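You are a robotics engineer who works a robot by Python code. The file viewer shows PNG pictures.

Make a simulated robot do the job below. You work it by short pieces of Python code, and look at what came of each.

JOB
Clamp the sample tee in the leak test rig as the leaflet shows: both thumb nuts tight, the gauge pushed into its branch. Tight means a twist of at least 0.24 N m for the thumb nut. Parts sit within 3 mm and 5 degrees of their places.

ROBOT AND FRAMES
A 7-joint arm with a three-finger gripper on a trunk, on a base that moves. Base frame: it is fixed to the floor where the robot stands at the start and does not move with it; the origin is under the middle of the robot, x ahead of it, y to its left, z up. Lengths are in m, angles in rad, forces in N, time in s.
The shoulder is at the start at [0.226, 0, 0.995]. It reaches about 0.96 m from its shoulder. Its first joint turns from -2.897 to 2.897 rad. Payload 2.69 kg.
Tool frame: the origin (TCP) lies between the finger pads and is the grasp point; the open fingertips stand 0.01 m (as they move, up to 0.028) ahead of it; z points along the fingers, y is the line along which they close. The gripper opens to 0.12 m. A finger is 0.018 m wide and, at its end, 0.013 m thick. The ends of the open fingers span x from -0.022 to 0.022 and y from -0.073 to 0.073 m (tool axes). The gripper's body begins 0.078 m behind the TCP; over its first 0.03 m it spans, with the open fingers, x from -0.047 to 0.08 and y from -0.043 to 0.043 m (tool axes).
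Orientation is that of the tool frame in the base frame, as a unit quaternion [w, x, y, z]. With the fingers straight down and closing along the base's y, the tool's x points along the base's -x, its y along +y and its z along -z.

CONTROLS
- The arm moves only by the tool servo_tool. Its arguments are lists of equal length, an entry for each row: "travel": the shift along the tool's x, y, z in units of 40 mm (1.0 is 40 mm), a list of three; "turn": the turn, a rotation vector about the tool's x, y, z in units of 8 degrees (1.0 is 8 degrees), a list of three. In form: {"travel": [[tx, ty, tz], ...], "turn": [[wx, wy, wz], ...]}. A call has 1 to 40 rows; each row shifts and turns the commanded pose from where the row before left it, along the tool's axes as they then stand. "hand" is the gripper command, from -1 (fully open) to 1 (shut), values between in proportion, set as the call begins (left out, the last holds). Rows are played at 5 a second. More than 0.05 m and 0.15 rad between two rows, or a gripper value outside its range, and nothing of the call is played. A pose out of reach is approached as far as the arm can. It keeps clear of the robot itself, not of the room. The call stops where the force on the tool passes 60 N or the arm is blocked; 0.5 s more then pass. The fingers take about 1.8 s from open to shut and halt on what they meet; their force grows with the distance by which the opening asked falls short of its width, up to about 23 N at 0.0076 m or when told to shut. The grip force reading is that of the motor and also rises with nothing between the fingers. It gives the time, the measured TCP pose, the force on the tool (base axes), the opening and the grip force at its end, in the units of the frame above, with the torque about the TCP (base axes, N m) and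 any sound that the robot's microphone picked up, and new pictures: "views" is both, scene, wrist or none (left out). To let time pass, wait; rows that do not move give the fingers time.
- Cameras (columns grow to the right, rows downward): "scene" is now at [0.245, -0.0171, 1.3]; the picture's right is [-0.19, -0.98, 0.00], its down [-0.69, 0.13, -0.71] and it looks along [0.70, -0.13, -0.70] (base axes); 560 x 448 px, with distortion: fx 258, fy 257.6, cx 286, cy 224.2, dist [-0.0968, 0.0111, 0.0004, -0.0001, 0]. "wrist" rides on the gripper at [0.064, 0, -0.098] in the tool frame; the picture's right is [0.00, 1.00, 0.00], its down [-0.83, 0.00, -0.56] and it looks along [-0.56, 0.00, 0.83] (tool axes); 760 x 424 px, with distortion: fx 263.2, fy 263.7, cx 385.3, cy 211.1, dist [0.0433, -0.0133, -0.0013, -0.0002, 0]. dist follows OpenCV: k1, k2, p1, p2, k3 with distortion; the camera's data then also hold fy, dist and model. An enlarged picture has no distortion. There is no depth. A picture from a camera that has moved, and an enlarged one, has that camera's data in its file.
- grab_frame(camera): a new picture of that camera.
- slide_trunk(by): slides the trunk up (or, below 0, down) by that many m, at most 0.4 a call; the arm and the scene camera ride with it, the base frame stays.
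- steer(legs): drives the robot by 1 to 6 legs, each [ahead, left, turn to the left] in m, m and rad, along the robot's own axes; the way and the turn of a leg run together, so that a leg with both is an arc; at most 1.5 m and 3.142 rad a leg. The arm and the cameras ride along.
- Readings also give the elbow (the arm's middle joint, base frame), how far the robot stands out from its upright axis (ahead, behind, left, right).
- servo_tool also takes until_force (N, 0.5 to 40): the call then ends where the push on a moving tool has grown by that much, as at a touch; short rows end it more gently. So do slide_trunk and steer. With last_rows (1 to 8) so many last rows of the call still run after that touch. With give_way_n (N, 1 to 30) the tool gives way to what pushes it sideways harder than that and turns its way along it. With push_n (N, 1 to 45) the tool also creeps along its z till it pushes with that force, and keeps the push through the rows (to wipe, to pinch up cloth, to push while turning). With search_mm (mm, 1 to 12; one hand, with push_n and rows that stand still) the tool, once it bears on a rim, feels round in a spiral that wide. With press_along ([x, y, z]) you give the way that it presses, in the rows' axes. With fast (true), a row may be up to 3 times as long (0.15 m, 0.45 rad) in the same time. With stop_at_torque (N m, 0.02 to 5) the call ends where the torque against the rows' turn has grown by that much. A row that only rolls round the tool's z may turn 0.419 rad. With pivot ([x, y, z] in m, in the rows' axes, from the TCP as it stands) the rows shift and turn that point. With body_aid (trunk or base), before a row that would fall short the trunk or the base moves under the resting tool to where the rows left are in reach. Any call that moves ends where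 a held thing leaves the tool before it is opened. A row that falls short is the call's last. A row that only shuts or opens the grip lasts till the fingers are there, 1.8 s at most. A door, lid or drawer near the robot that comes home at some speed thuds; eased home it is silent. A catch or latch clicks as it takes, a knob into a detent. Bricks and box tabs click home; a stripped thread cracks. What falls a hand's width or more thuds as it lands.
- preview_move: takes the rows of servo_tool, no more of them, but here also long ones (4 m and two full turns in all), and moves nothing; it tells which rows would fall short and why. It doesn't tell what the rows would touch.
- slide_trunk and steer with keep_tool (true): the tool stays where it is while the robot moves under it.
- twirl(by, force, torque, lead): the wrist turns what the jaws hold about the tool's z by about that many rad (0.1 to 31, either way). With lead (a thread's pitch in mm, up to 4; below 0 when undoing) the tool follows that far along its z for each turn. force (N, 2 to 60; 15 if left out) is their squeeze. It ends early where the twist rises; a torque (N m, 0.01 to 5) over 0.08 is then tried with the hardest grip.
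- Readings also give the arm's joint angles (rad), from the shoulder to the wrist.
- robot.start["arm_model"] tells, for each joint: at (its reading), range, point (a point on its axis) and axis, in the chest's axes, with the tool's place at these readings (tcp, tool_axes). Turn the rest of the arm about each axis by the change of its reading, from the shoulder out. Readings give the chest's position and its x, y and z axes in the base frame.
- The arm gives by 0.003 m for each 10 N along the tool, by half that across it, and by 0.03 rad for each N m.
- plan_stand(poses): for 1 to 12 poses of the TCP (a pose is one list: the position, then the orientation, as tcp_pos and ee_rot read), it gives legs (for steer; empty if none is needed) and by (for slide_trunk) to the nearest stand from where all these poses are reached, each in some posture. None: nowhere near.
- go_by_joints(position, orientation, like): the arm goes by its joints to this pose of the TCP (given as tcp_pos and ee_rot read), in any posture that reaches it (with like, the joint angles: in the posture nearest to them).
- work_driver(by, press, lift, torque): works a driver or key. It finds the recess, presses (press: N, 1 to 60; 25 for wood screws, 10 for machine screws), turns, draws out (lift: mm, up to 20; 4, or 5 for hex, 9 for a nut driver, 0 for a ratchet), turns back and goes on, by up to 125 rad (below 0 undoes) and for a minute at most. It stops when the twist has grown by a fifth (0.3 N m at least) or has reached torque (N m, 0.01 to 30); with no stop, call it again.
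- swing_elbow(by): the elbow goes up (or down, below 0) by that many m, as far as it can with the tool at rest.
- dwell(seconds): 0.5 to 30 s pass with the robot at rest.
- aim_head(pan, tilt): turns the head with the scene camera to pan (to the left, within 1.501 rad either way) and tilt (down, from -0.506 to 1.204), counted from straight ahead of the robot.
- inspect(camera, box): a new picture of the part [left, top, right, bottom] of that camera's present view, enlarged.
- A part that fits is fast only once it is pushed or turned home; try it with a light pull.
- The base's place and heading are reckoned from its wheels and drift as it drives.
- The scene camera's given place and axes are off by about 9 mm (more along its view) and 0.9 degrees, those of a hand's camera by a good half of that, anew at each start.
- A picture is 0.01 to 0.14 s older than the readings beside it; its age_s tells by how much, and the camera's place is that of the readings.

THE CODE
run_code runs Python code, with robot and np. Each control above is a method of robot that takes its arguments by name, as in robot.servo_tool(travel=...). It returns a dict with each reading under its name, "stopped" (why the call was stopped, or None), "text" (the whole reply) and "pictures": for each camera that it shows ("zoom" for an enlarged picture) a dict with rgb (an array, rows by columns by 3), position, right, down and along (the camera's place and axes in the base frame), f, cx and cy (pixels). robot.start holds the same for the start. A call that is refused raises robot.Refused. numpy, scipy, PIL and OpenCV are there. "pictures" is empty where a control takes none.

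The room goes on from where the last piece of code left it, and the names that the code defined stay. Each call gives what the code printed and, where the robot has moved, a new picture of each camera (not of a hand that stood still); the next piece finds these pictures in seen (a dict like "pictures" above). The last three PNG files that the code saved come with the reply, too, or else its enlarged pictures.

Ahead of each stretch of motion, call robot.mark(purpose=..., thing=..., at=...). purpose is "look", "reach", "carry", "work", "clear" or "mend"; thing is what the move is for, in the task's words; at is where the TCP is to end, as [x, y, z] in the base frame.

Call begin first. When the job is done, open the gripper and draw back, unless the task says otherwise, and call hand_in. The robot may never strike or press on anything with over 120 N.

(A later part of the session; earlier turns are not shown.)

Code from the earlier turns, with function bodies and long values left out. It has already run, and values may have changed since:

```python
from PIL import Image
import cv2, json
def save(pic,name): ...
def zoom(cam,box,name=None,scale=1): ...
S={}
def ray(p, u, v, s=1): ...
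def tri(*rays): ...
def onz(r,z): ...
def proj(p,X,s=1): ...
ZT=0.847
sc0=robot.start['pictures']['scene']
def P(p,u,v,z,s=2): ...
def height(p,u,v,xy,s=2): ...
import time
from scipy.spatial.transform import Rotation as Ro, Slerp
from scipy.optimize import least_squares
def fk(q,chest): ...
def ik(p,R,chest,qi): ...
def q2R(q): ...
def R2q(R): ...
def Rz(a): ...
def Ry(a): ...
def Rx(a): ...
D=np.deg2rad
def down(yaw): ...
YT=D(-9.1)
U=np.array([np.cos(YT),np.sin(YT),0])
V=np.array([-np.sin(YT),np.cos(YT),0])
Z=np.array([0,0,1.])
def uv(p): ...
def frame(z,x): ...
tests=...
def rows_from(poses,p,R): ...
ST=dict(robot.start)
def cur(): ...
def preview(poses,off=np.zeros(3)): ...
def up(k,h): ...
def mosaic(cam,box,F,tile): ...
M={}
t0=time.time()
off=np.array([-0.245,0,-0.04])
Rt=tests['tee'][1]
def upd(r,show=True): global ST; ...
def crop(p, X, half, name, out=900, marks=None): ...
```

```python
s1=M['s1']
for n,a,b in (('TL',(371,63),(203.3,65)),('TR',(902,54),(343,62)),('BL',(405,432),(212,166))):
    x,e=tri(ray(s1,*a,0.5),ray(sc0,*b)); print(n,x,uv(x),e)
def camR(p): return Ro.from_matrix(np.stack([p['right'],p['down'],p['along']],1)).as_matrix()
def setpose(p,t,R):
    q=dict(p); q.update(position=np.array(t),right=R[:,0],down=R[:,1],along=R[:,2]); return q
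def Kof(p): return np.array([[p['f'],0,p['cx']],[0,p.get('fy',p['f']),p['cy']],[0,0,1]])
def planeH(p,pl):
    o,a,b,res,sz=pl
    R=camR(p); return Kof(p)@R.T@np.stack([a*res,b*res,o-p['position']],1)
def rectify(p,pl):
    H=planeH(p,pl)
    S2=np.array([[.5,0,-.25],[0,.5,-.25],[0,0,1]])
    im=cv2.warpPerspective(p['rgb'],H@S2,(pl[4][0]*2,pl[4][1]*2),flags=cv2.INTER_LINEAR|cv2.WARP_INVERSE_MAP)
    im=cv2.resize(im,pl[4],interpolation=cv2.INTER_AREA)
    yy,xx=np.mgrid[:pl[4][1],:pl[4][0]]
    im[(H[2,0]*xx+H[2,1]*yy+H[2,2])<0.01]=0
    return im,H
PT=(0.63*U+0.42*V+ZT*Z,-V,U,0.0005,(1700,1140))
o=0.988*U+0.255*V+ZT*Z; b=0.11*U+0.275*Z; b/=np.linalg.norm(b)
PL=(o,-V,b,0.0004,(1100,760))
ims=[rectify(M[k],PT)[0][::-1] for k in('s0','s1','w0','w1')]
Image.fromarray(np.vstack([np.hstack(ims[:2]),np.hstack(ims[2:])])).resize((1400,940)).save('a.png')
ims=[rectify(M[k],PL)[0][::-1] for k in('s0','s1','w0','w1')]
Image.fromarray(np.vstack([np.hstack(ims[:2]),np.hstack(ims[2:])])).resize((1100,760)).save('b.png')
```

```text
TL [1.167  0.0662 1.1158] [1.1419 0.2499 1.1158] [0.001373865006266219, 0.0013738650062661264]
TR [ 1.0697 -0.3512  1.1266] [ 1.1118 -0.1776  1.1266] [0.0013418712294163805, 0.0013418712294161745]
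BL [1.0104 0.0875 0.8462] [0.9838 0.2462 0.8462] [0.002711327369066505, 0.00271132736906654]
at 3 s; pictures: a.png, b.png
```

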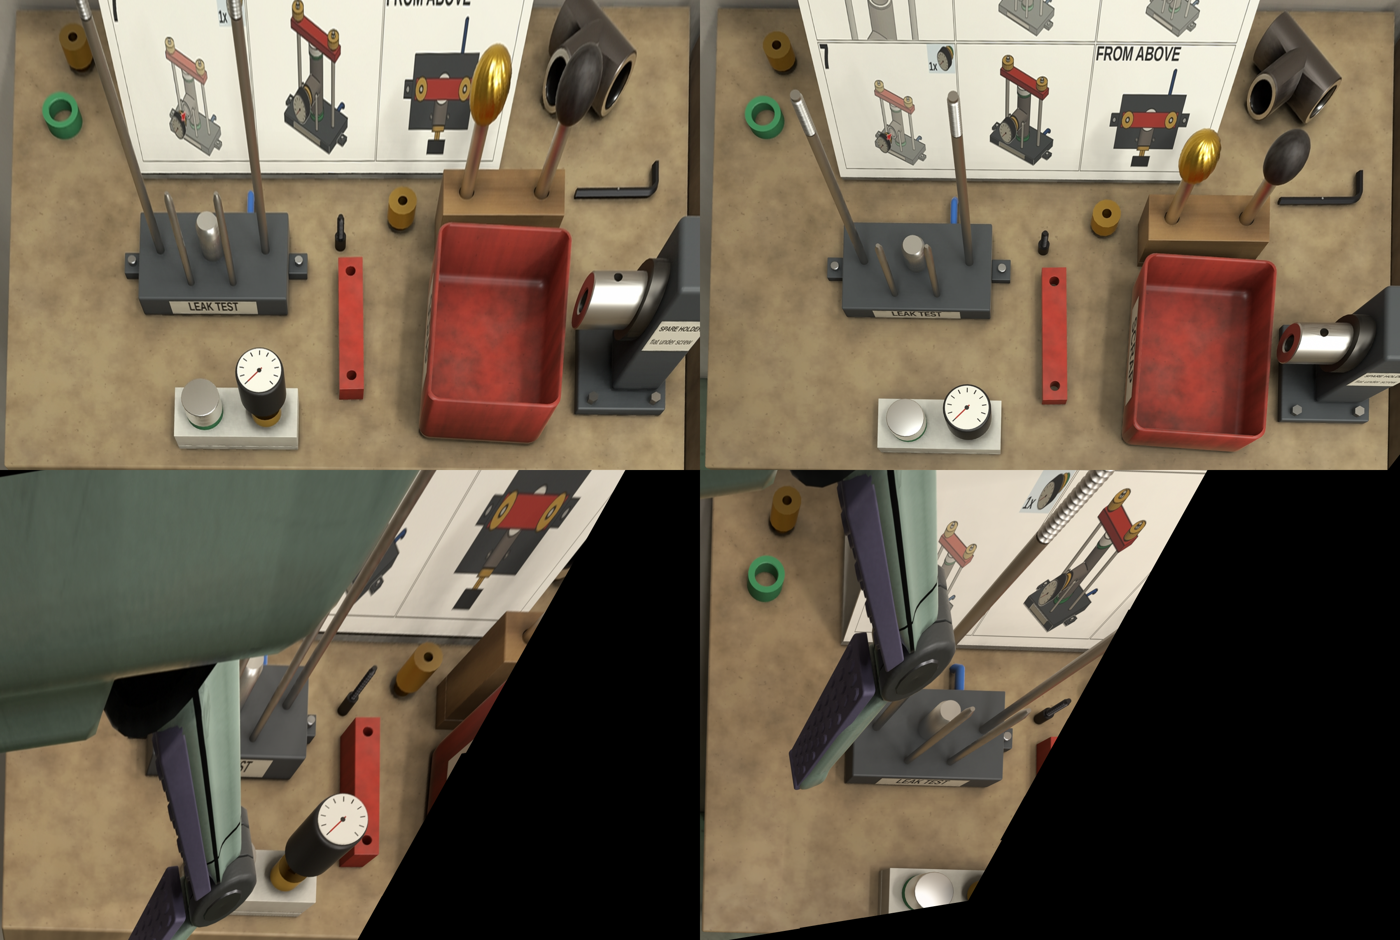

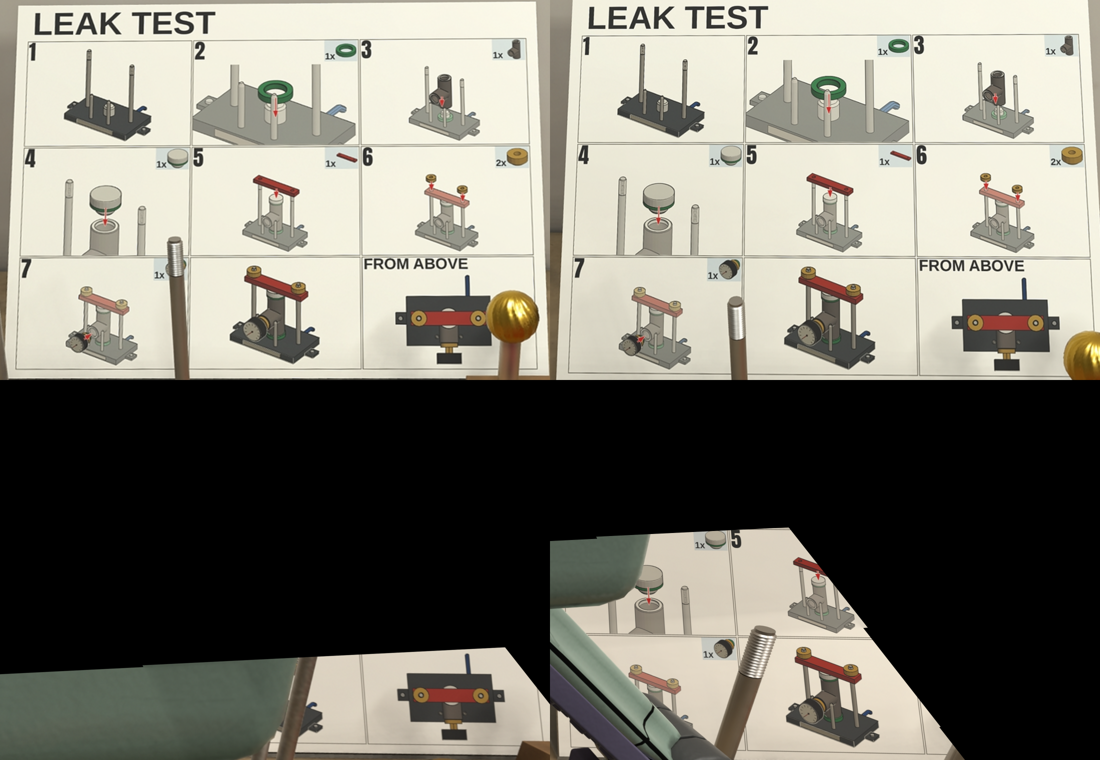

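```python
def hp(im,s1_=1.0,s2_=7):
    g=np.log(cv2.cvtColor(im,cv2.COLOR_RGB2GRAY).astype(np.float32)+10)
    return cv2.GaussianBlur(g,(0,0),s1_)-cv2.GaussianBlur(g,(0,0),s2_)
def tanmask(im):
    h=cv2.cvtColor(cv2.GaussianBlur(im,(0,0),1),cv2.COLOR_RGB2HSV).astype(int)
    return (h[...,0]>=11)&(h[...,0]<=25)&(h[...,1]>55)&(h[...,1]<135)&(h[...,2]>45)
def match(pa,pb,pl,table,sr=30,hw=24,step=30,thr=0.6):
    A,HA=rectify(pa,pl);B,HB=rectify(pb,pl)
    a,b=hp(A),hp(B)
    if table: ma,mb=tanmask(A),tanmask(B)
    else: ma,mb=A.sum(2)>0,B.sum(2)>0
    k=np.ones((2*hw+13,2*hw+13),np.uint8)
    ma=cv2.erode(ma.astype(np.uint8),k);mb=cv2.erode(mb.astype(np.uint8),k)
    pad=sr+1; b=np.pad(b,pad)
    out=[]
    for y in range(hw+2,a.shape[0]-hw-2,step):
        for x in range(hw+2,a.shape[1]-hw-2,step):
            if not(ma[y,x] and mb[y,x]): continue
            t=a[y-hw:y+hw+1,x-hw:x+hw+1]
            gy,gx=np.gradient(t); ev=np.linalg.eigvalsh([[np.mean(gx*gx),np.mean(gx*gy)],[np.mean(gx*gy),np.mean(gy*gy)]])
            if ev[0]<0.15*ev[1] or (not table and t.std()<0.03): continue
            c=cv2.matchTemplate(b[y-hw-sr+pad:y+hw+sr+1+pad,x-hw-sr+pad:x+hw+sr+1+pad],t,cv2.TM_CCOEFF_NORMED)
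            _,mx,_,(i,j)=cv2.minMaxLoc(c)
            if mx<(thr if table else 0.8) or min(i,j)==0 or max(i,j)==2*sr: continue
            dx=.5*(c[j,i-1]-c[j,i+1])/(c[j,i-1]-2*mx+c[j,i+1]); dy=.5*(c[j-1,i]-c[j+1,i])/(c[j-1,i]-2*mx+c[j+1,i])
            u=np.linalg.solve(Kof(pa),HA@[x,y,1]);v=np.linalg.solve(Kof(pb),HB@[x+i-sr+dx,y+j-sr+dy,1])
            out.append(np.r_[u/u[2],v/v[2]])
    return np.array(out).reshape(-1,6)
def leafplane(l):
    # l: u0 at bench, yaw, lean
    R=Rz(YT+l[1]); a=-R[:,1]; b=R[:,0]*np.sin(l[2])+Z*np.cos(l[2])
    return (l[0]*U+0.255*V+ZT*Z,a,b,0.0004,(1100,780))
LP=np.array([0.984,0,D(25)])
def hit(t,R,d,pl):
    n=np.cross(pl[1],pl[2]); w=d@R.T; return t+w*(((pl[0]-t)@n)/(w@n))[:,None]
def mres(ta,Ra,tb,Rb,mt,ml,PLf):
    out=[]
    for m,pl in((mt,PT),(ml,PLf)):
        if len(m):
            X=hit(ta,Ra,m[:,:3],pl); c=(X-tb)@Rb; d=m[:,3:]/np.linalg.norm(m[:,3:],axis=1)[:,None]
            out.append(np.cross(c,d))
    return np.vstack(out)*1000
C={k:setpose(M[k],M[k]['position'],camR(M[k])) for k in M}
MT={}
def domatch(k,sr=30,step=30):
    MT[k]=(match(C['s1'],C[k],PT,True,sr,step=step),match(C['s1'],C[k],leafplane(LP),False,sr,step=step))
def sfm(keys):
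    global LP
    t1=C['s1']['position'];R1=camR(C['s1'])
    base=[(C[k]['position'],camR(C[k])) for k in keys]
    def un(x): return Ro.from_rotvec([x[0],x[1],0]).as_matrix()@R1,LP+x[2:5],[(t+x[5+6*i:8+6*i],Ro.from_rotvec(x[8+6*i:11+6*i]).as_matrix()@R) for i,(t,R) in enumerate(base)]
    def f(x,sep=False):
        Ra,l,ps=un(x); pl=leafplane(l)
        r=[mres(t1,Ra,t,R,*MT[k],pl) for k,(t,R) in zip(keys,ps)]
        return r if sep else np.vstack(r).ravel()
    s=least_squares(f,np.zeros(5+6*len(keys)),loss='soft_l1',f_scale=0.3,x_scale=0.001)
    s=least_squares(f,s.x,loss='cauchy',f_scale=0.15,x_scale=0.001)
    rs=f(s.x,True); Ra,LP,ps=un(s.x)
    C['s1']=setpose(C['s1'],t1,Ra)
    for k,(t,R),r in zip(keys,ps,rs):
        C[k]=setpose(C[k],t,R); print(k,len(MT[k][0]),len(MT[k][1]),'med',np.median(np.linalg.norm(r,axis=1)).round(3),'dpos',(t-M[k]['position'])*1000,'drot',np.rad2deg(Ro.from_matrix(R@camR(M[k]).T).as_rotvec()))
    print('s1',np.rad2deg(Ro.from_matrix(Ra@camR(M['s1']).T).as_rotvec()),LP)
for it,sr in enumerate((36,10,6)):
    for k in('s0','w0','w1'): domatch(k,sr)
    sfm(['s0','w0','w1'])
```

```text
s0 438 407 med 0.098 dpos [-7.3926 -0.1511 -1.2622] drot [ 0.6468 -0.5217 -0.1531]
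w0 161 39 med 0.087 dpos [-5.7875  8.5918  4.4059] drot [-0.1155  0.5086  0.0605]
w1 248 95 med 0.123 dpos [1.6413 8.6132 5.8489] drot [-0.1176  0.411   0.1308]
s1 [ 0.6592 -0.5054  0.    ] [ 0.9856 -0.0231  0.5223]
s0 473 407 med 0.078 dpos [-7.3722 -0.1594 -1.2428] drot [ 0.6424 -0.5147 -0.1535]
w0 188 39 med 0.067 dpos [-5.8293  8.563   4.3936] drot [-0.1214  0.5136  0.0551]
w1 264 94 med 0.081 dpos [1.5188 8.5226 5.7058] drot [-0.1267  0.4042  0.1326]
s1 [ 0.6539 -0.4968 -0.    ] [ 0.9854 -0.0231  0.5231]
s0 472 403 med 0.078 dpos [-7.3736 -0.1606 -1.2371] drot [ 0.6426 -0.5147 -0.1534]
w0 189 40 med 0.067 dpos [-5.8375  8.5661  4.395 ] drot [-0.1209  0.5124  0.0551]
w1 264 94 med 0.082 dpos [1.5222 8.5311 5.7143] drot [-0.1269  0.4043  0.1326]
s1 [ 0.654  -0.4972 -0.    ] [ 0.9854 -0.0231  0.5231]
at 3 s; pictures: none, as the robot has not moved
```

```python
from scipy.ndimage import map_coordinates, gaussian_filter1d
def circ(c,n,r,a):
    n=np.array(n,float)/np.linalg.norm(n); e1=np.cross(n,[0.01,1,0.02]) if abs(n[2])>.7 else np.cross(n,Z); e1/=np.linalg.norm(e1); e2=np.cross(n,e1)
    return np.array(c)+r*(np.outer(np.cos(a),e1)+np.outer(np.sin(a),e2))
def edges(p,pts,nrm,sr,thr=2.5):
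    s=np.arange(-sr-3,sr+3.01,0.5)
    xy=pts[:,None,:]+nrm[:,None,:]*s[None,:,None]
    tg=np.stack([-nrm[:,1],nrm[:,0]],1)
    prof=0
    for o in(-1,0,1):
        q=xy+tg[:,None,:]*o
        prof=prof+np.stack([map_coordinates(p['rgb'][...,ch],[q[...,1],q[...,0]],order=1,output=np.float32) for ch in range(3)],-1)/3
    g=np.linalg.norm(gaussian_filter1d(prof,2,axis=1,order=1),axis=-1)*2
    gw=g*np.exp(-0.5*(s/(sr*0.9))**2); gw[:,:6]=0;gw[:,-6:]=0
    pk=np.zeros_like(g,bool); pk[:,1:-1]=(g[:,1:-1]>=g[:,:-2])&(g[:,1:-1]>g[:,2:])
    gw=gw*pk
    i=np.clip(gw.argmax(1),1,len(s)-2); ar=np.arange(len(i))
    a,b,c=g[ar,i-1],g[ar,i],g[ar,i+1]
    d=s[i]+0.25*(a-c)/np.minimum(a-2*b+c,-1e-6)
    return pts+nrm*d[:,None],(gw[ar,i]>thr)
AA=np.linspace(0,2*np.pi,72,endpoint=False)
def curve(p,c,n,r):
    a=proj(p,circ(c,n,r,AA)); t=proj(p,circ(c,n,r,AA+1e-3))-a; t/=np.linalg.norm(t,axis=1)[:,None]
    return a,np.stack([t[:,1],-t[:,0]],1)
def fitcirc(model,x0,pics,srs=(8,5,3),sel=None):
    # model(x)-> list of (c,n,r)
    x=np.array(x0,float)
    for sr in srs:
        obs=[]
        for ip,p in enumerate(pics):
            for j,cc in enumerate(model(x)):
                a,nr=curve(p,*cc); e,ok=edges(p,a,nr,sr)
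                if sel: ok&=sel(ip,j,circ(*cc,AA),a)
                obs.append((p,j,e,nr,ok))
        def f(y):
            m=model(y); return np.concatenate([((proj(p,circ(*m[j],AA))-e)*nr).sum(1)[ok] for p,j,e,nr,ok in obs]+[(y-x)*5])
        s=least_squares(f,x,loss='cauchy',f_scale=max(0.6,sr/5),x_scale=0.001); x=s.x
    return x,float(np.median(abs(s.fun))),len(s.fun)
def overlay(p,circles,half=None,out=400,pts=()):
    cs=[proj(p,circ(*c,AA)) for c in circles]; al=np.vstack(cs+[proj(p,q) for q in pts]); c=(al.min(0)+al.max(0))/2
    half=half or int((al.max(0)-al.min(0)).max()*0.75+10)
    l,t=int(c[0]-half),int(c[1]-half); s=out/(2*half)
    im=np.array(Image.fromarray(p['rgb']).crop((l,t,l+2*half,t+2*half)).resize((out,out),Image.BICUBIC))
    for a in cs:
        for q in a[::2]: cv2.circle(im,tuple(np.round((((q-[l,t])+.5)*s-.5)*16).astype(int)),16,(255,0,255),-1,cv2.LINE_AA,4)
    for q in pts:
        q=proj(p,q)[0]; cv2.circle(im,tuple(np.round((((q-[l,t])+.5)*s-.5)*16).astype(int)),32,(0,255,255),-1,cv2.LINE_AA,4)
    return im
def sheet(ims,name,nc=4):
    while len(ims)%nc: ims=ims+[np.zeros_like(ims[0])]
    Image.fromarray(np.vstack([np.hstack(ims[i:i+nc]) for i in range(0,len(ims),nc)])).save(name)
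sw=1876/1950
def s0pt(p,u,v): 
    o,d=ray(p,u,v,2); return tuple(proj(M['s0'],o+d)[0])
G={};ims=[]
ini={'spigot':([('s1',(492,498,.5)),('w1',(605,1036,sw))],.0095,('s1','w1','s0')),
'studL':([('s1',(368,364,.5)),('w1',(348,1588,sw))],.0035,('s1','w1','s0')),
'studR':([('s1',(557,361,.5)),('s0',s0pt(S['rig'],744,90))],.0035,('s1','s0')),
'pinL':([('s1',(442,499,.5)),('w1',(506,1031,sw))],.002,('s1','w1')),
'pinR':([('s1',(513,498,.5)),('w1',(236,993,sw))],.002,('s1','w1'))}
for k,(ob,r0,ks) in ini.items():
    x,e=tri(*[ray(C[a],*b) for a,b in ob])
    y,m,n=fitcirc(lambda x:[(x[:3],Z,x[3])],np.r_[x,r0],[C[a] for a in ks],srs=(5,3,2))
    G[k]=y; print(k,x,e[0],y,m,n); ims+=[overlay(C[a],[(y[:3],Z,y[3])],out=280) for a in ks]
ini2={'ring':([('s1',(323,378,.5)),('w1',(1414,1470,sw))],(.021,.0135),('s1','w1','s0')),
'nutL':([('s1',(358,327,.5)),('w1',(1354,1597,sw))],(.0165,.005),('s1','w1','s0')),
'nutR':([('s1',(761,457,.5)),('s0',s0pt(S['all'],1033,247))],(.0165,.005),('s1','w0','s0'))}
for k,(ob,r0,ks) in ini2.items():
    x,e=tri(*[ray(C[a],*b) for a,b in ob])
    mod=lambda x:[(x[:3],Z,x[3]),(x[:3],Z,x[4])]
    y,m,n=fitcirc(mod,np.r_[x,r0],[C[a] for a in ks],srs=(5,3,2))
    G[k]=y; print(k,x,e[0],y,m,n); ims+=[overlay(C[a],mod(y),out=280) for a in ks]
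sheet(ims,'a.png',5)
```

```text
spigot [0.8897 0.0192 0.8852] 0.00046285016210457244 [0.8901 0.02   0.8864 0.0109] 0.12401446561448307 201
studL [0.9014 0.081  1.022 ] 0.00040990927264978336 [0.9016 0.0811 1.0227 0.0041] 0.2830740625294129 216
studR [ 0.8771 -0.0415  1.0227] 0.0001367929403091565 [ 0.8778 -0.0416  1.0226  0.0048] 0.5389803330758612 145
pinL [0.8571 0.0506 0.9286] 0.00026083454229706505 [0.8569 0.0513 0.9296 0.0021] 0.1767416347180354 144
pinR [0.8481 0.001  0.9284] 0.0002769088463599606 [0.8478 0.0023 0.9296 0.0021] 0.23369429436220235 144
ring [1.1071 0.1766 0.8547] 0.00015217685512492214 [1.106  0.1769 0.8552 0.0218 0.014 ] 0.33827835413343715 437
nutL [1.174  0.1446 0.8637] 0.0001387770538764363 [1.174  0.1445 0.8637 0.0164 0.0053] 0.08967534509314085 436
nutR [ 0.907  -0.2095  0.8647] 0.00014353648117778635 [ 0.908  -0.2099  0.8637  0.0164  0.0054] 0.14721691023620395 435
at 3 s; pictures: a.png
```

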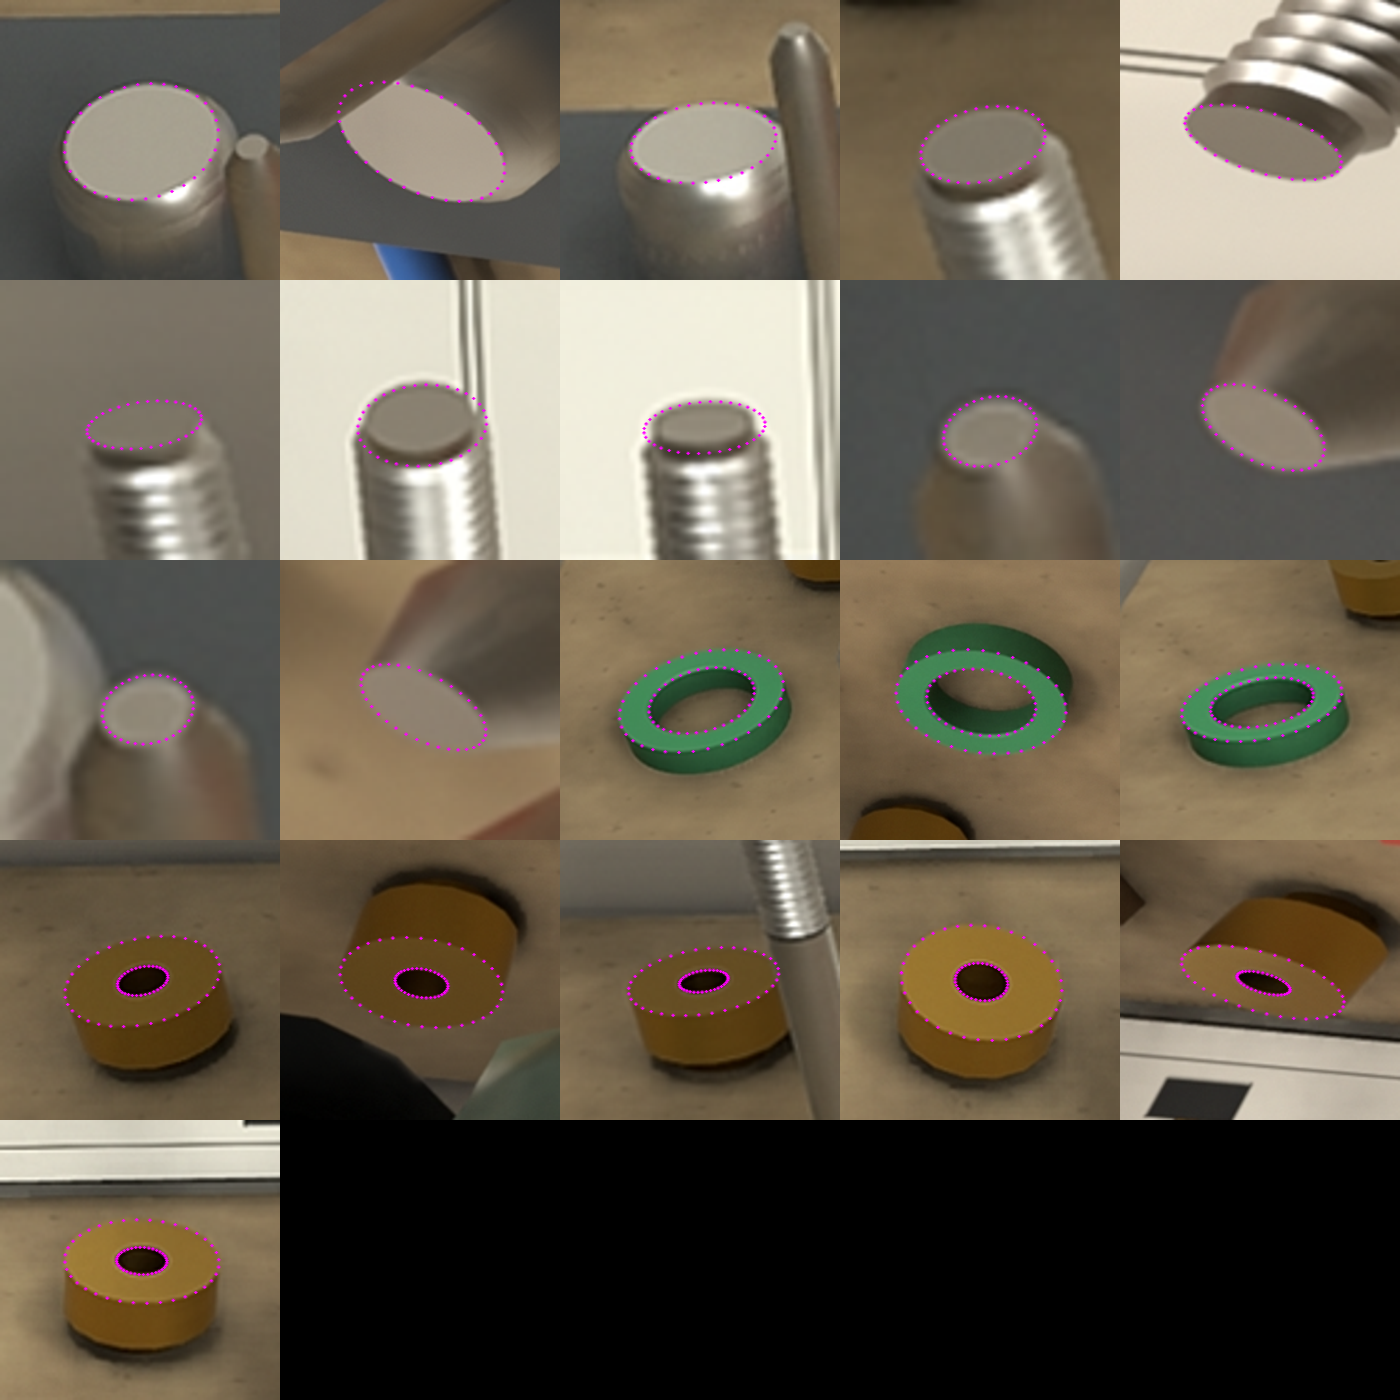

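```python
CAMT=np.array([0.064,0,-0.098]); 
for k in('w0','w1'):
    st=M[k]['st'];Rt=q2R(st['ee_rot']); print(Rt.T@(M[k]['position']-st['tcp_pos']),(Rt.T@camR(M[k])).T)
Image.fromarray(M['w0']['rgb']).crop((450,550,1150,1450)).resize((1050,1350),Image.BICUBIC).save('a.png')
Image.fromarray(M['w0']['rgb']).crop((1850,500,2700,1450)).resize((1275,1425),Image.BICUBIC).save('b.png')
print(M['w0']['cx'],M['w0']['cy'])
```

```text
[ 0.0641 -0.0018 -0.0976] [[ 0.003   1.      0.0004]
 [-0.8312  0.0027 -0.556 ]
 [-0.556   0.0013  0.8312]]
[ 0.0644 -0.0013 -0.0967] [[ 0.0053  1.     -0.0025]
 [-0.8325  0.0031 -0.5539]
 [-0.5539  0.005   0.8326]]
1440.9351145038167 784.8030018761726
at 3 s; pictures: a.png, b.png
```

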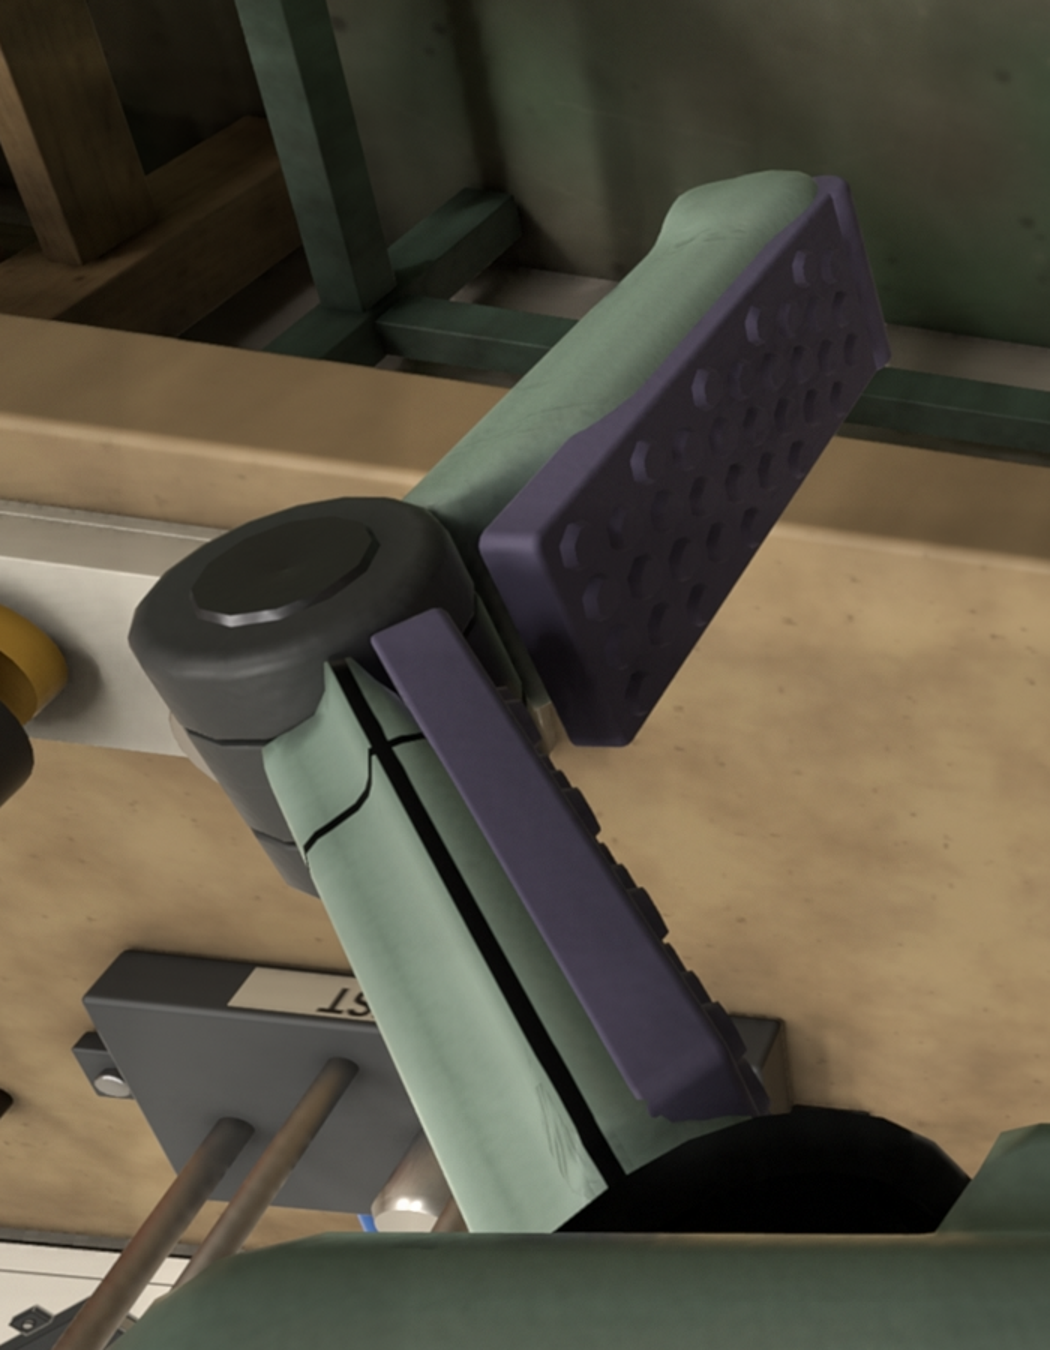

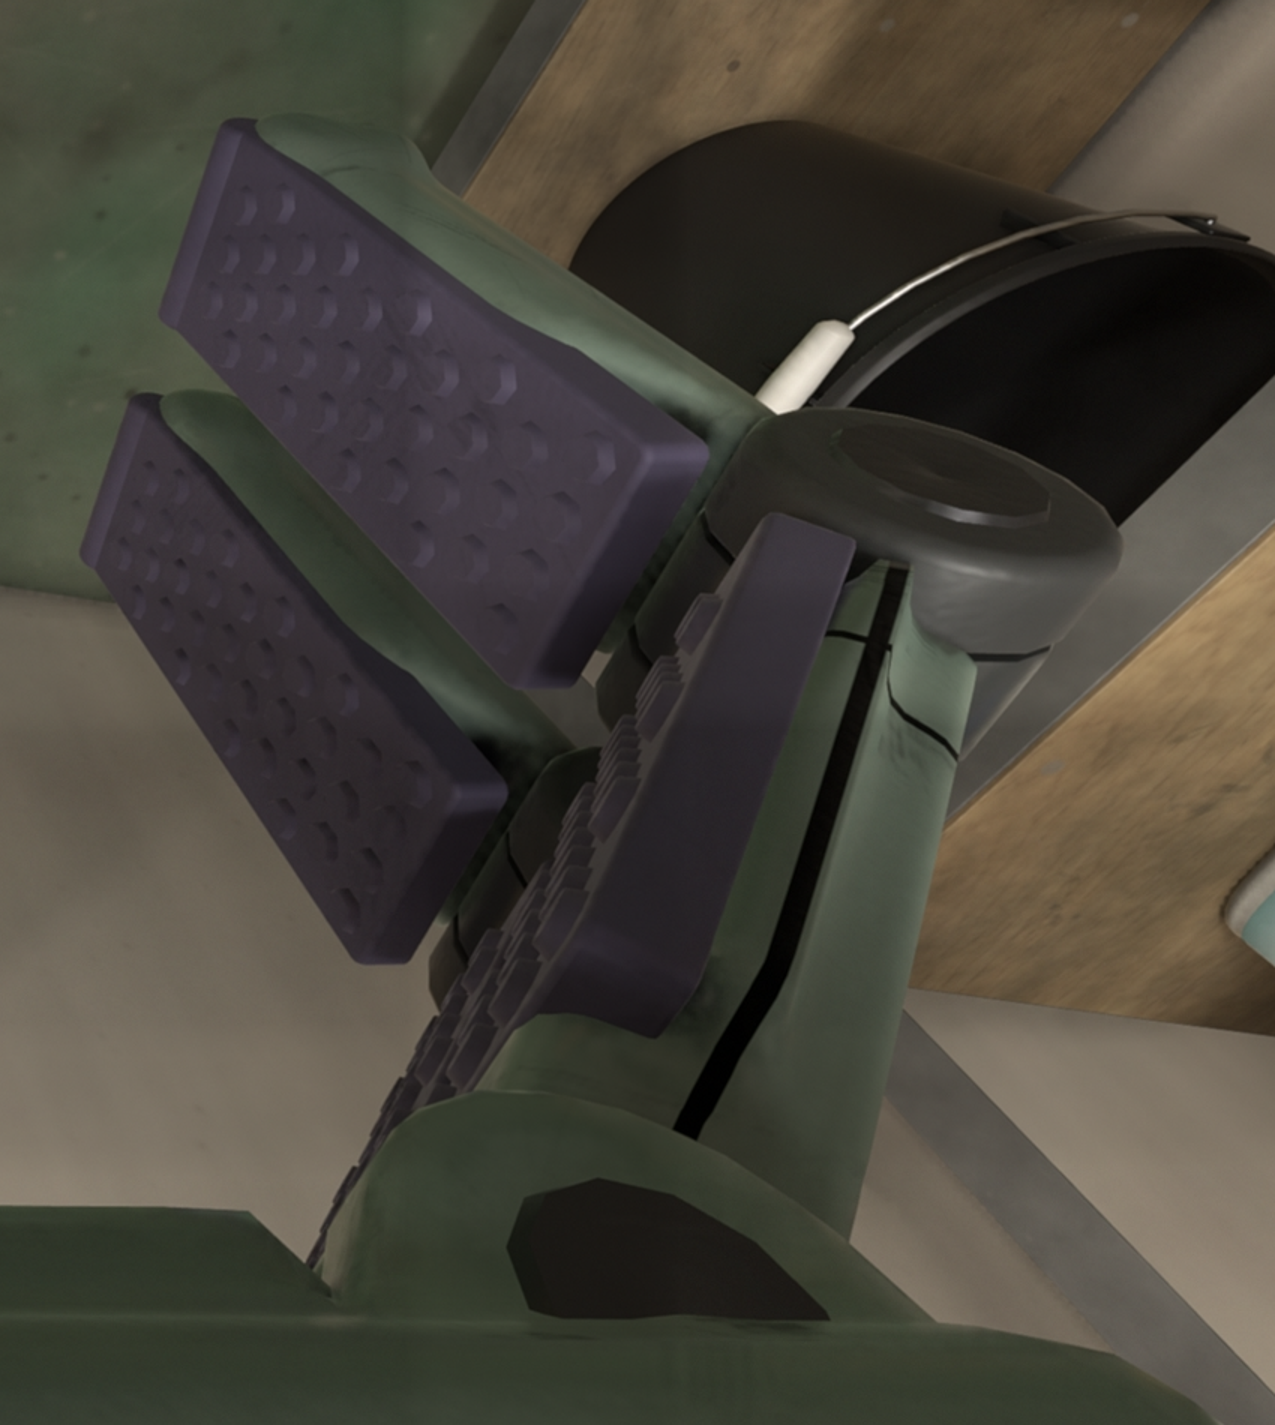

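```python
a_=np.arcsin(0.555)
CAMR=np.array([[0,1,0],[-np.cos(a_),0,-np.sin(a_)],[-np.sin(a_),0,np.cos(a_)]]).T
def toolcam(p,m): return setpose(p,CAMT+m[:3],Ro.from_rotvec(m[3:6]).as_matrix()@CAMR)
px=[(np.array(q)+.5)/1.5-.5+[450,550] for q in[(848,178),(891,362),(541,540),(630,748)]]+[(np.array(q)+.5)/1.5-.5+[1850,500] for q in[(224,120),(158,320),(645,452),(520,692),(133,395),(78,557),(454,791),(358,966)]]
px=np.array(px)
def padpts(w,c,z0,z1,y): return np.array([[cx+sx*w,sy*y,z] for cx,sy in((0,-1),(c,1),(-c,1)) for z in(z1,z0) for sx in(1,-1)])
def fpad(x):
    return np.r_[(proj(toolcam(M['w0'],x[:6]),padpts(*x[6:]))-px).ravel()/2.0,x[:3]/0.003,x[3:6]/0.006,(x[6]-.009)/.001,(x[7]-.013)/.001,(x[9]-.01)/.0006,(x[10]-.06)/.0004]
s=least_squares(fpad,np.r_[np.zeros(6),.009,.013,-.025,.01,.06],x_scale=0.001)
cov=np.linalg.inv(s.jac.T@s.jac)
print(s.x*1000,np.sqrt(np.diag(cov))*1000,s.fun[:24].round(1),sep='\n')
MP=s.x[:6].copy(); MPL=np.linalg.cholesky(np.linalg.inv(cov[:6,:6]+np.diag([.0003]*3+[.001]*3)**2)).T
```

```text
[ -0.1828  -6.7723  -5.0181   0.878   23.0942  -9.8755   8.598   12.6417 -36.8559  10.2007  59.8424]
[0.4764 0.4545 0.9545 2.5531 2.6985 2.2448 0.0899 0.1187 0.6768 0.5891 0.3828]
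[-1.3  0.2 -1.6 -3.   0.9  0.4  1.   1.8  0.   1.   1.3 -1.7 -0.1 -1.2 -3.2  0.4  0.8  0.4  2.3 -1.6  0.8  0.1 -0.3  2.2]
at 3 s; pictures: none, as the robot has not moved
```

```python
def padpts(w,c,z0,z1,y,lip): return np.array([[cx+sx*w,sy*(y+(lip if z==z0 else 0)),z] for cx,sy in((0,-1),(c,1),(-c,1)) for z in(z1,z0) for sx in(1,-1)])
O=np.array([0.89,0.02,ZT])
HE=np.r_[np.zeros(6),np.zeros(5),.009,.013,-.035,.01,.06,0.0005,np.zeros(9)]
STAND={'w0':0,'s0':0}; NOW=1
def m2b(X,h=None,stand=None):
    h=HE if h is None else h; stand=NOW if stand is None else stand
    e={1:np.zeros(3),0:h[17:20],2:h[20:23],3:h[23:26]}[stand]
    return ((np.array(X)-O)*(1+h[10]))@Rz(h[9]+e[2]).T+O+h[6:9]+[e[0],e[1],0]
def myaw(h=None,stand=None):
    h=HE if h is None else h; stand=NOW if stand is None else stand
    return h[9]+{1:0,0:h[19],2:h[22],3:h[25]}[stand]
def b2m(X):
    return ((np.array(X)-m2b(O))@Rz(myaw()))/(1+HE[10])+O
def toolfromcam(k,h=None):
    h=HE if h is None else h; sd=STAND.get(k,1)
    Rc=Rz(myaw(h,sd))@camR(C[k]); Rt=Rc@(Ro.from_rotvec(h[3:6]).as_matrix()@CAMR).T
    return m2b(C[k]['position'],h,sd)-Rt@(CAMT+h[:3]),Rt
EXTRA=[]
def handeye(show=True):
    global HE
    ks=[k for k in C if k[0]=='w' and k in MT]
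    def f(h,sep=False):
        r=[(proj(toolcam(M['w0'],h[:6]),padpts(*h[11:17]))-px).ravel()/4.0,h[:3]/0.004,h[3:6]/0.006,
           [(h[11]-.009)/.001,(h[12]-.013)/.001,(h[14]-.01)/.0006,(h[15]-.06)/.0005,(h[16]-.0005)/.001],h[17:]/0.01]
        o={}
        for k in ks:
            p,R=toolfromcam(k,h); st=M[k]['st']
            R2=camR(M[k])@CAMR.T; p2=M[k]['position']-R2@CAMT
            e=[p-st['tcp_pos'],Ro.from_matrix(R@q2R(st['ee_rot']).T).as_rotvec(),p-p2,Ro.from_matrix(R@R2.T).as_rotvec()]
            o[k]=np.concatenate(e)*1000
            r+=[e[0]/SIG[0],e[1]/SIG[1],e[2]/SIG[2],e[3]/SIG[3]]
        r+=[(m2b(C['s1']['position'],h,1)-M['s1']['position'])/0.007,[h[9]/0.01]]
        return o if sep else np.concatenate(r)
    s=least_squares(f,HE,x_scale=0.001); HE=s.x; sd=np.sqrt(np.diag(np.linalg.inv(s.jac.T@s.jac)))
    if show:
        print('mount',(HE[:6]*1000).round(1),'+-',(sd[:6]*1000).round(1)); print('map',(HE[6:11]*1000).round(1),'+-',(sd[6:11]*1000).round(1)); print('pad',(HE[11:17]*1000).round(1),'stands',(HE[17:]*1000).round(1))
        for k,v in list(f(HE,True).items())[-(show if show>1 else 99):]: print(k,v.round(1))
SIG=[.0007,.002,.0007,.002]
handeye()
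for k in G: print(k,m2b(G[k][:3]),G[k][3:]*(1+HE[10]))
```

```text
mount [ 2.2 -6.5 -4.7  1.9  7.8 -7. ] +- [0.6 0.3 1.1 1.  1.  2.4]
map [ -7.9  -6.1   7.5   2.  -27.1] +- [ 2.5  3.5  3.5  2.7 11.6]
pad [  8.8  12.9 -36.1  10.1  59.9   1.3] stands [1.2 1.9 2.5 0.  0.  0.  0.  0.  0. ]
w0 [ 0.  -0.8 -0.1 -0.6 -0.1  1.4 -0.   0.8  0.2 -0.2  1.1 -1.6]
w1 [-0.3 -0.3 -0.7  2.1  0.5  2.6  0.3  0.4  0.7 -0.3 -0.8 -2.7]
spigot [0.8821 0.0139 0.8929] [0.0106]
studL [0.8932 0.0734 1.0254] [0.004]
studR [ 0.8703 -0.046   1.0253] [0.0047]
pinL [0.8498 0.0444 0.9348] [0.002]
pinR [ 0.8411 -0.0034  0.9348] [0.002]
ring [1.0919 0.167  0.8624] [0.0212 0.0136]
nutL [1.1581 0.1357 0.8707] [0.0159 0.0052]
nutR [ 0.9    -0.2097  0.8707] [0.016  0.0052]
at 3 s; pictures: none, as the robot has not moved
```

```python
def hand(g): return float(np.clip(1-2*g/0.12,-1,1))
def path(wps,start=None,v=0.04,w=0.13,blend=0.04,acc=3.0,endslow=1.0):
    P0=[start or cur()]+[(np.array(p,float),R) for p,R in wps]
    L=[max(np.linalg.norm(b[0]-a[0])/v,Ro.from_matrix(a[1].T@b[1]).magnitude()/w,1e-3) for a,b in zip(P0,P0[1:])]
    Sx=np.r_[0,np.cumsum(L)]
    def lin(s):
        s=np.clip(s,0,Sx[-1]); i=min(np.searchsorted(Sx,s,side='right')-1,len(L)-1); return mix(P0[i],P0[i+1],(s-Sx[i])/L[i])
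    def mix(a,b,t): return a[0]+(b[0]-a[0])*t,a[1]@Ro.from_rotvec(Ro.from_matrix(a[1].T@b[1]).as_rotvec()*t).as_matrix()
    bl=blend if np.ndim(blend) else [blend]*len(L)
    def at(s):
        for i in range(1,len(L)):
            d=min(bl[i-1]/v,L[i-1]*.5,L[i]*.5)
            if d>0 and abs(s-Sx[i])<d:
                t=(s-Sx[i]+d)/(2*d); return mix(mix(lin(Sx[i]-d),P0[i],t),mix(P0[i],lin(Sx[i]+d),t),t)
        return lin(s)
    ss=np.linspace(0,Sx[-1],2001); mid=(ss[1:]+ss[:-1])/2
    vel=np.minimum(1,np.minimum(np.sqrt(2*mid/acc),np.sqrt(2*(Sx[-1]-mid)/(acc*endslow))))
    tt=np.r_[0,np.cumsum(np.diff(ss)/vel)]; n=max(1,int(np.ceil(tt[-1])))
    return [at(np.interp(t,tt,ss)) for t in np.linspace(0,tt[-1],n+1)[1:]]
def go(wps,start=None,dry=False,show=True,pk={},**kw):
    start=start or cur()
    ps=path(wps,start,**pk); T,Wv=rows_from(ps,*start)
    assert len(T)<=40,len(T)
    pv=robot.preview_move(travel=T,turn=Wv)['text']
    if dry or 'every row' not in pv:
        print(len(T),pv); 
        if not dry: raise RuntimeError('not moved')
        return ps
    r=robot.servo_tool(travel=T,turn=Wv,**kw); upd(r,False)
    if show: brief()
    return r
def brief():
    print({k:ST.get(k) for k in('stopped','t','tcp_pos','ee_rot','ft_force','ft_torque','finger_gap','gripper_force','joint angles','elbow','trunk travel left (down, up)')})
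    ex=[l for l in ST['text'].split('\n') if l.split(':')[0] not in robot.start]
    if ex: print(ex)
YR=D(-10.55)
ring=m2b(G['ring'][:3])
robot.mark(purpose='reach',thing='green seal ring',at=[float(ring[0]),float(ring[1]),0.883])
go([([ring[0]-0.01,ring[1]+0.008,0.99],down(YR)),([ring[0],ring[1],0.935],down(YR))],hand=hand(0.06))
```

```text
{'stopped': None, 't': 6.2, 'tcp_pos': [1.0939, 0.1682, 0.9335], 'ee_rot': [-0.002, 0.089, 0.996, 0.0], 'ft_force': [-0.4, 0.5, 0.2], 'ft_torque': [0.0, 0.02, 0.01], 'finger_gap': 0.0602, 'gripper_force': 0.1, 'joint angles': [-0.803, 1.815, 1.567, 1.045, -1.782, -1.696, -0.08], 'elbow': [0.7403, 0.2242, 1.1162], 'trunk travel left (down, up)': [-0.606, 0.007]}
["joints allow a turn about the tool's z of: [2.967, -2.967]"]
at 6 s; pictures: scene, wrist
```

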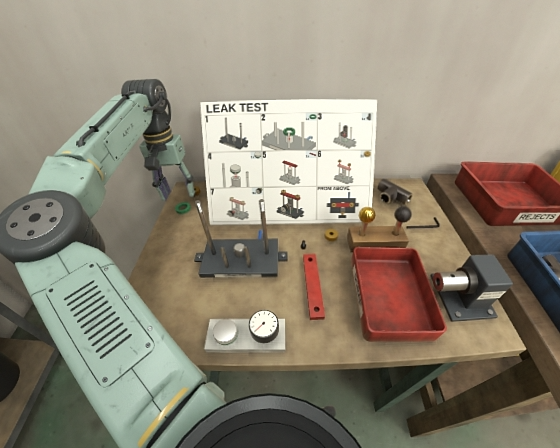

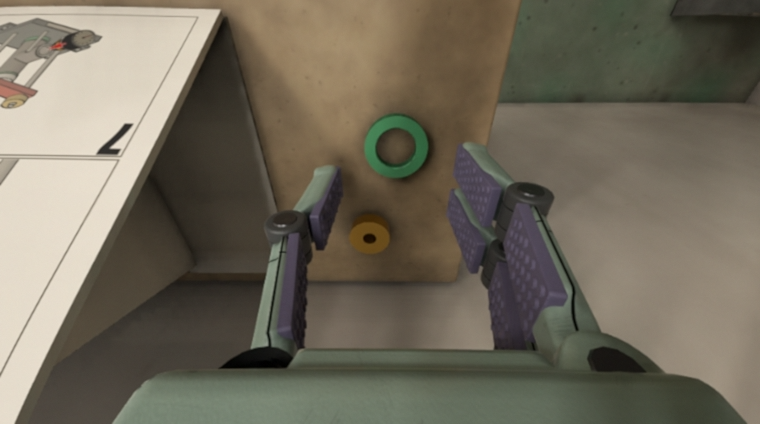

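```python
def predcam(k):
    st=M[k]['st']; p=np.array(st['tcp_pos']);R=q2R(st['ee_rot'])
    return setpose(M[k],b2m(p+R@(CAMT+HE[:3])),Rz(-myaw())@R@Ro.from_rotvec(HE[3:6]).as_matrix()@CAMR)
def register(k,srs=(20,6),step=20):
    t1=C['s1']['position'];R1=camR(C['s1']);pl=leafplane(LP)
    for sr in srs:
        domatch(k,sr,step); t,R=C[k]['position'],camR(C[k])
        f=lambda x: mres(t1,R1,t+x[:3],Ro.from_rotvec(x[3:]).as_matrix()@R,*MT[k],pl).ravel()
        s=least_squares(f,np.zeros(6),loss='soft_l1',f_scale=0.3,x_scale=.001); s=least_squares(f,s.x,loss='cauchy',f_scale=0.15,x_scale=.001)
        C[k]=setpose(C[k],t+s.x[:3],Ro.from_rotvec(s.x[3:]).as_matrix()@R)
    sd=np.sqrt(np.diag(np.linalg.inv(s.jac.T@s.jac)))*0.2*1000
    print(k,'n',len(MT[k][0]),len(MT[k][1]),'med',np.median(np.linalg.norm(s.fun.reshape(-1,3),axis=1)).round(3),'sd',sd.round(2))
def shot(k,box=[0,0,760,372],F=900,tile=(220,122)):
    M[k]=mosaic('wrist',box,F,tile); STAND[k]=NOW; C[k]=predcam(k); register(k)
def intool(k,X):
    p,R=toolfromcam(k); return (m2b(X,stand=STAND.get(k,1))-p)@R
shot('w2'); handeye()
print('ring in tool',intool('w2',G['ring'][:3]),'table z',m2b(O)[2])
mod=lambda x:[(x[:3],Z,x[3]),(x[:3],Z,x[4])]
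sheet([overlay(C['w2'],mod(G['ring'])),overlay(C['w2'],mod(G['nutL']))],'a.png',2)
S['g2']=zoom('scene',[110,75,230,220],'b.png',2)
```

```text
w2 n 37 36 med 0.082 sd [0.18 0.28 0.13 1.49 1.08 0.44]
mount [ 2.2 -6.5 -4.7  2.1  7.4 -7.1] +- [0.6 0.2 1.1 0.8 0.8 1.6]
map [ -9.   -3.5  10.3   3.1 -35.4] +- [0.7 0.6 1.3 1.6 1.8]
pad [  8.8  12.9 -36.1  10.1  59.9   1.4] stands [-1.4  1.9  1.5  0.   0.   0.   0.   0.   0. ]
w0 [ 0.  -0.8  0.5 -0.4  0.3  1.5 -0.   0.8  0.8  0.   1.5 -1.5]
w1 [-0.1 -0.4 -0.4  2.4  0.9  3.6  0.4  0.3  1.  -0.1 -0.4 -1.7]
w2 [-0.7 -1.  -1.  -0.7 -2.6  2.5  0.3  1.1 -0.9 -0.7  1.2 -4.5]
ring in tool [0.0044 0.0005 0.0673] table z 0.8573059793327763
at 6 s; pictures: a.png, b.png
```

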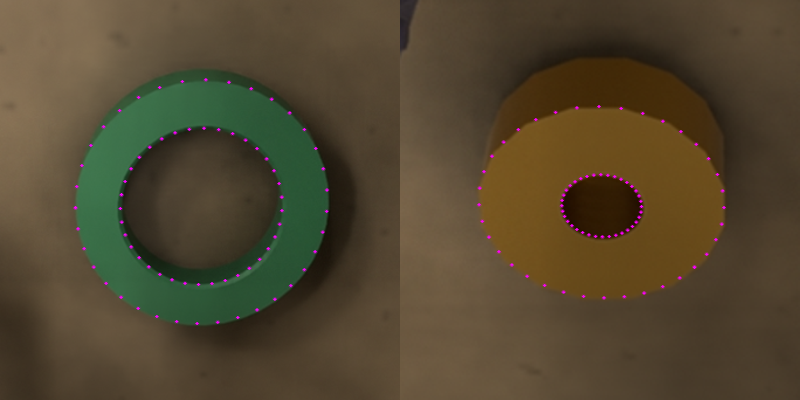

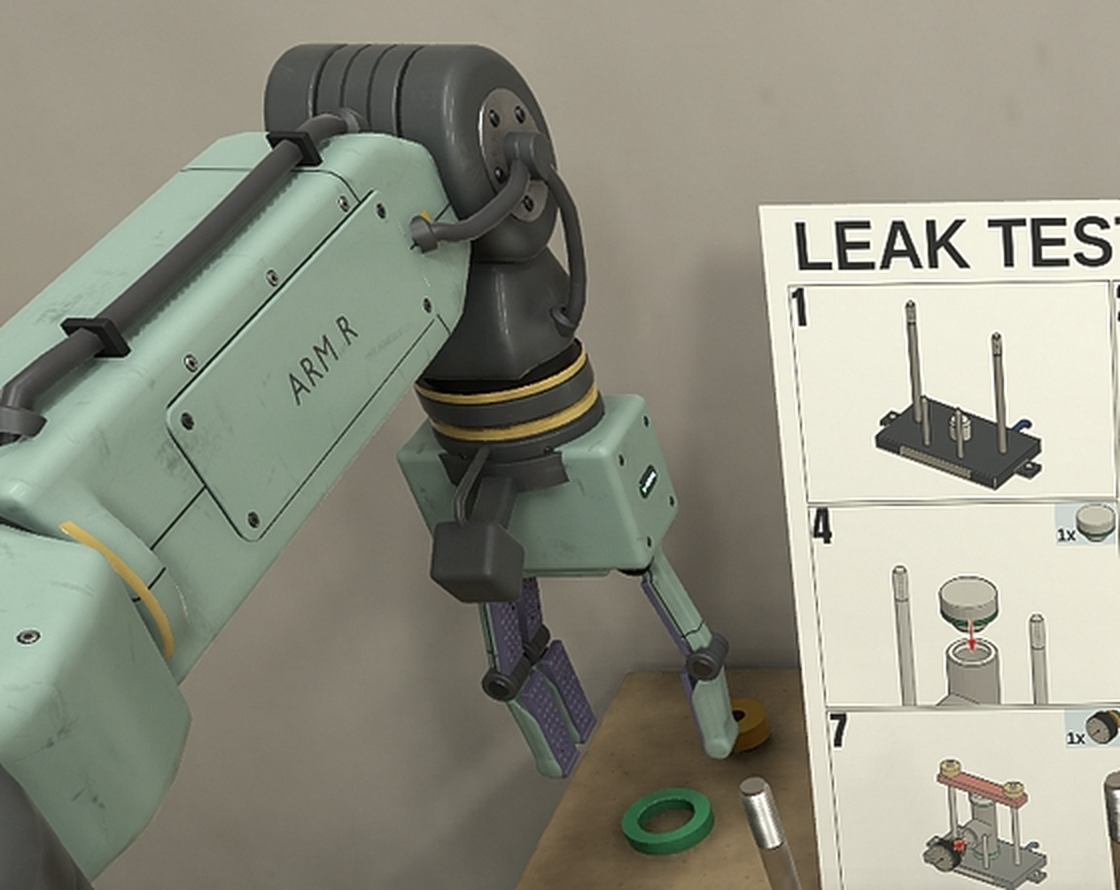

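```python
for k in('ring','nutL'):
    y,m,n=fitcirc(mod,G[k]+[0.0005,0,-0.0003,0,0]*np.array(k=='ring'),[C[a] for a in('s1','w1','w2')],srs=(5,3,2)); print(k,y,m); G[k]=y
print('ring in tool',intool('w2',G['ring'][:3]))
tc=toolcam(M['w2'],HE)
def drawpts(p,X,name,box,s=1.5,col=(255,0,255)):
    l,t,r,b=box
    im=np.array(Image.fromarray(p['rgb']).crop(box).resize((int((r-l)*s),int((b-t)*s)),Image.BICUBIC))
    for q in proj(p,X): cv2.circle(im,tuple(np.round((((q-[l,t])+.5)*s-.5)*16).astype(int)),28,col,-1,cv2.LINE_AA,4)
    Image.fromarray(im).save(name)
X=padpts(HE[11],HE[12],HE[13]+.0165,HE[14]+.0165,.03,HE[16]); q=proj(tc,X); print(q)
box=(int(q[:,0].min()-60),int(q[:,1].min()-40),int(q[:,0].max()+60),int(q[:,1].max()+40)); print(box)
drawpts(tc,X,'a.png',box,1.8)
```

```text
ring [1.1063 0.177  0.855  0.0219 0.0139] 0.40095421042447976
nutL [1.1743 0.1445 0.8635 0.0164 0.0054] 0.15656664093010877
ring in tool [0.0041 0.0006 0.0675]
[[1133.7507  555.267 ]
 [1142.8463  653.5164]
 [1062.574   723.9724]
 [1081.0468  841.7685]
 [1533.5733  477.1775]
 [1516.0023  585.5225]
 [1647.1048  626.5105]
 [1612.4363  761.2634]
 [1508.5739  631.3274]
 [1494.1352  720.3582]
 [1598.3374  816.0645]
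 [1571.8261  919.1113]]
(1002, 437, 1707, 959)
at 6 s; pictures: a.png
```

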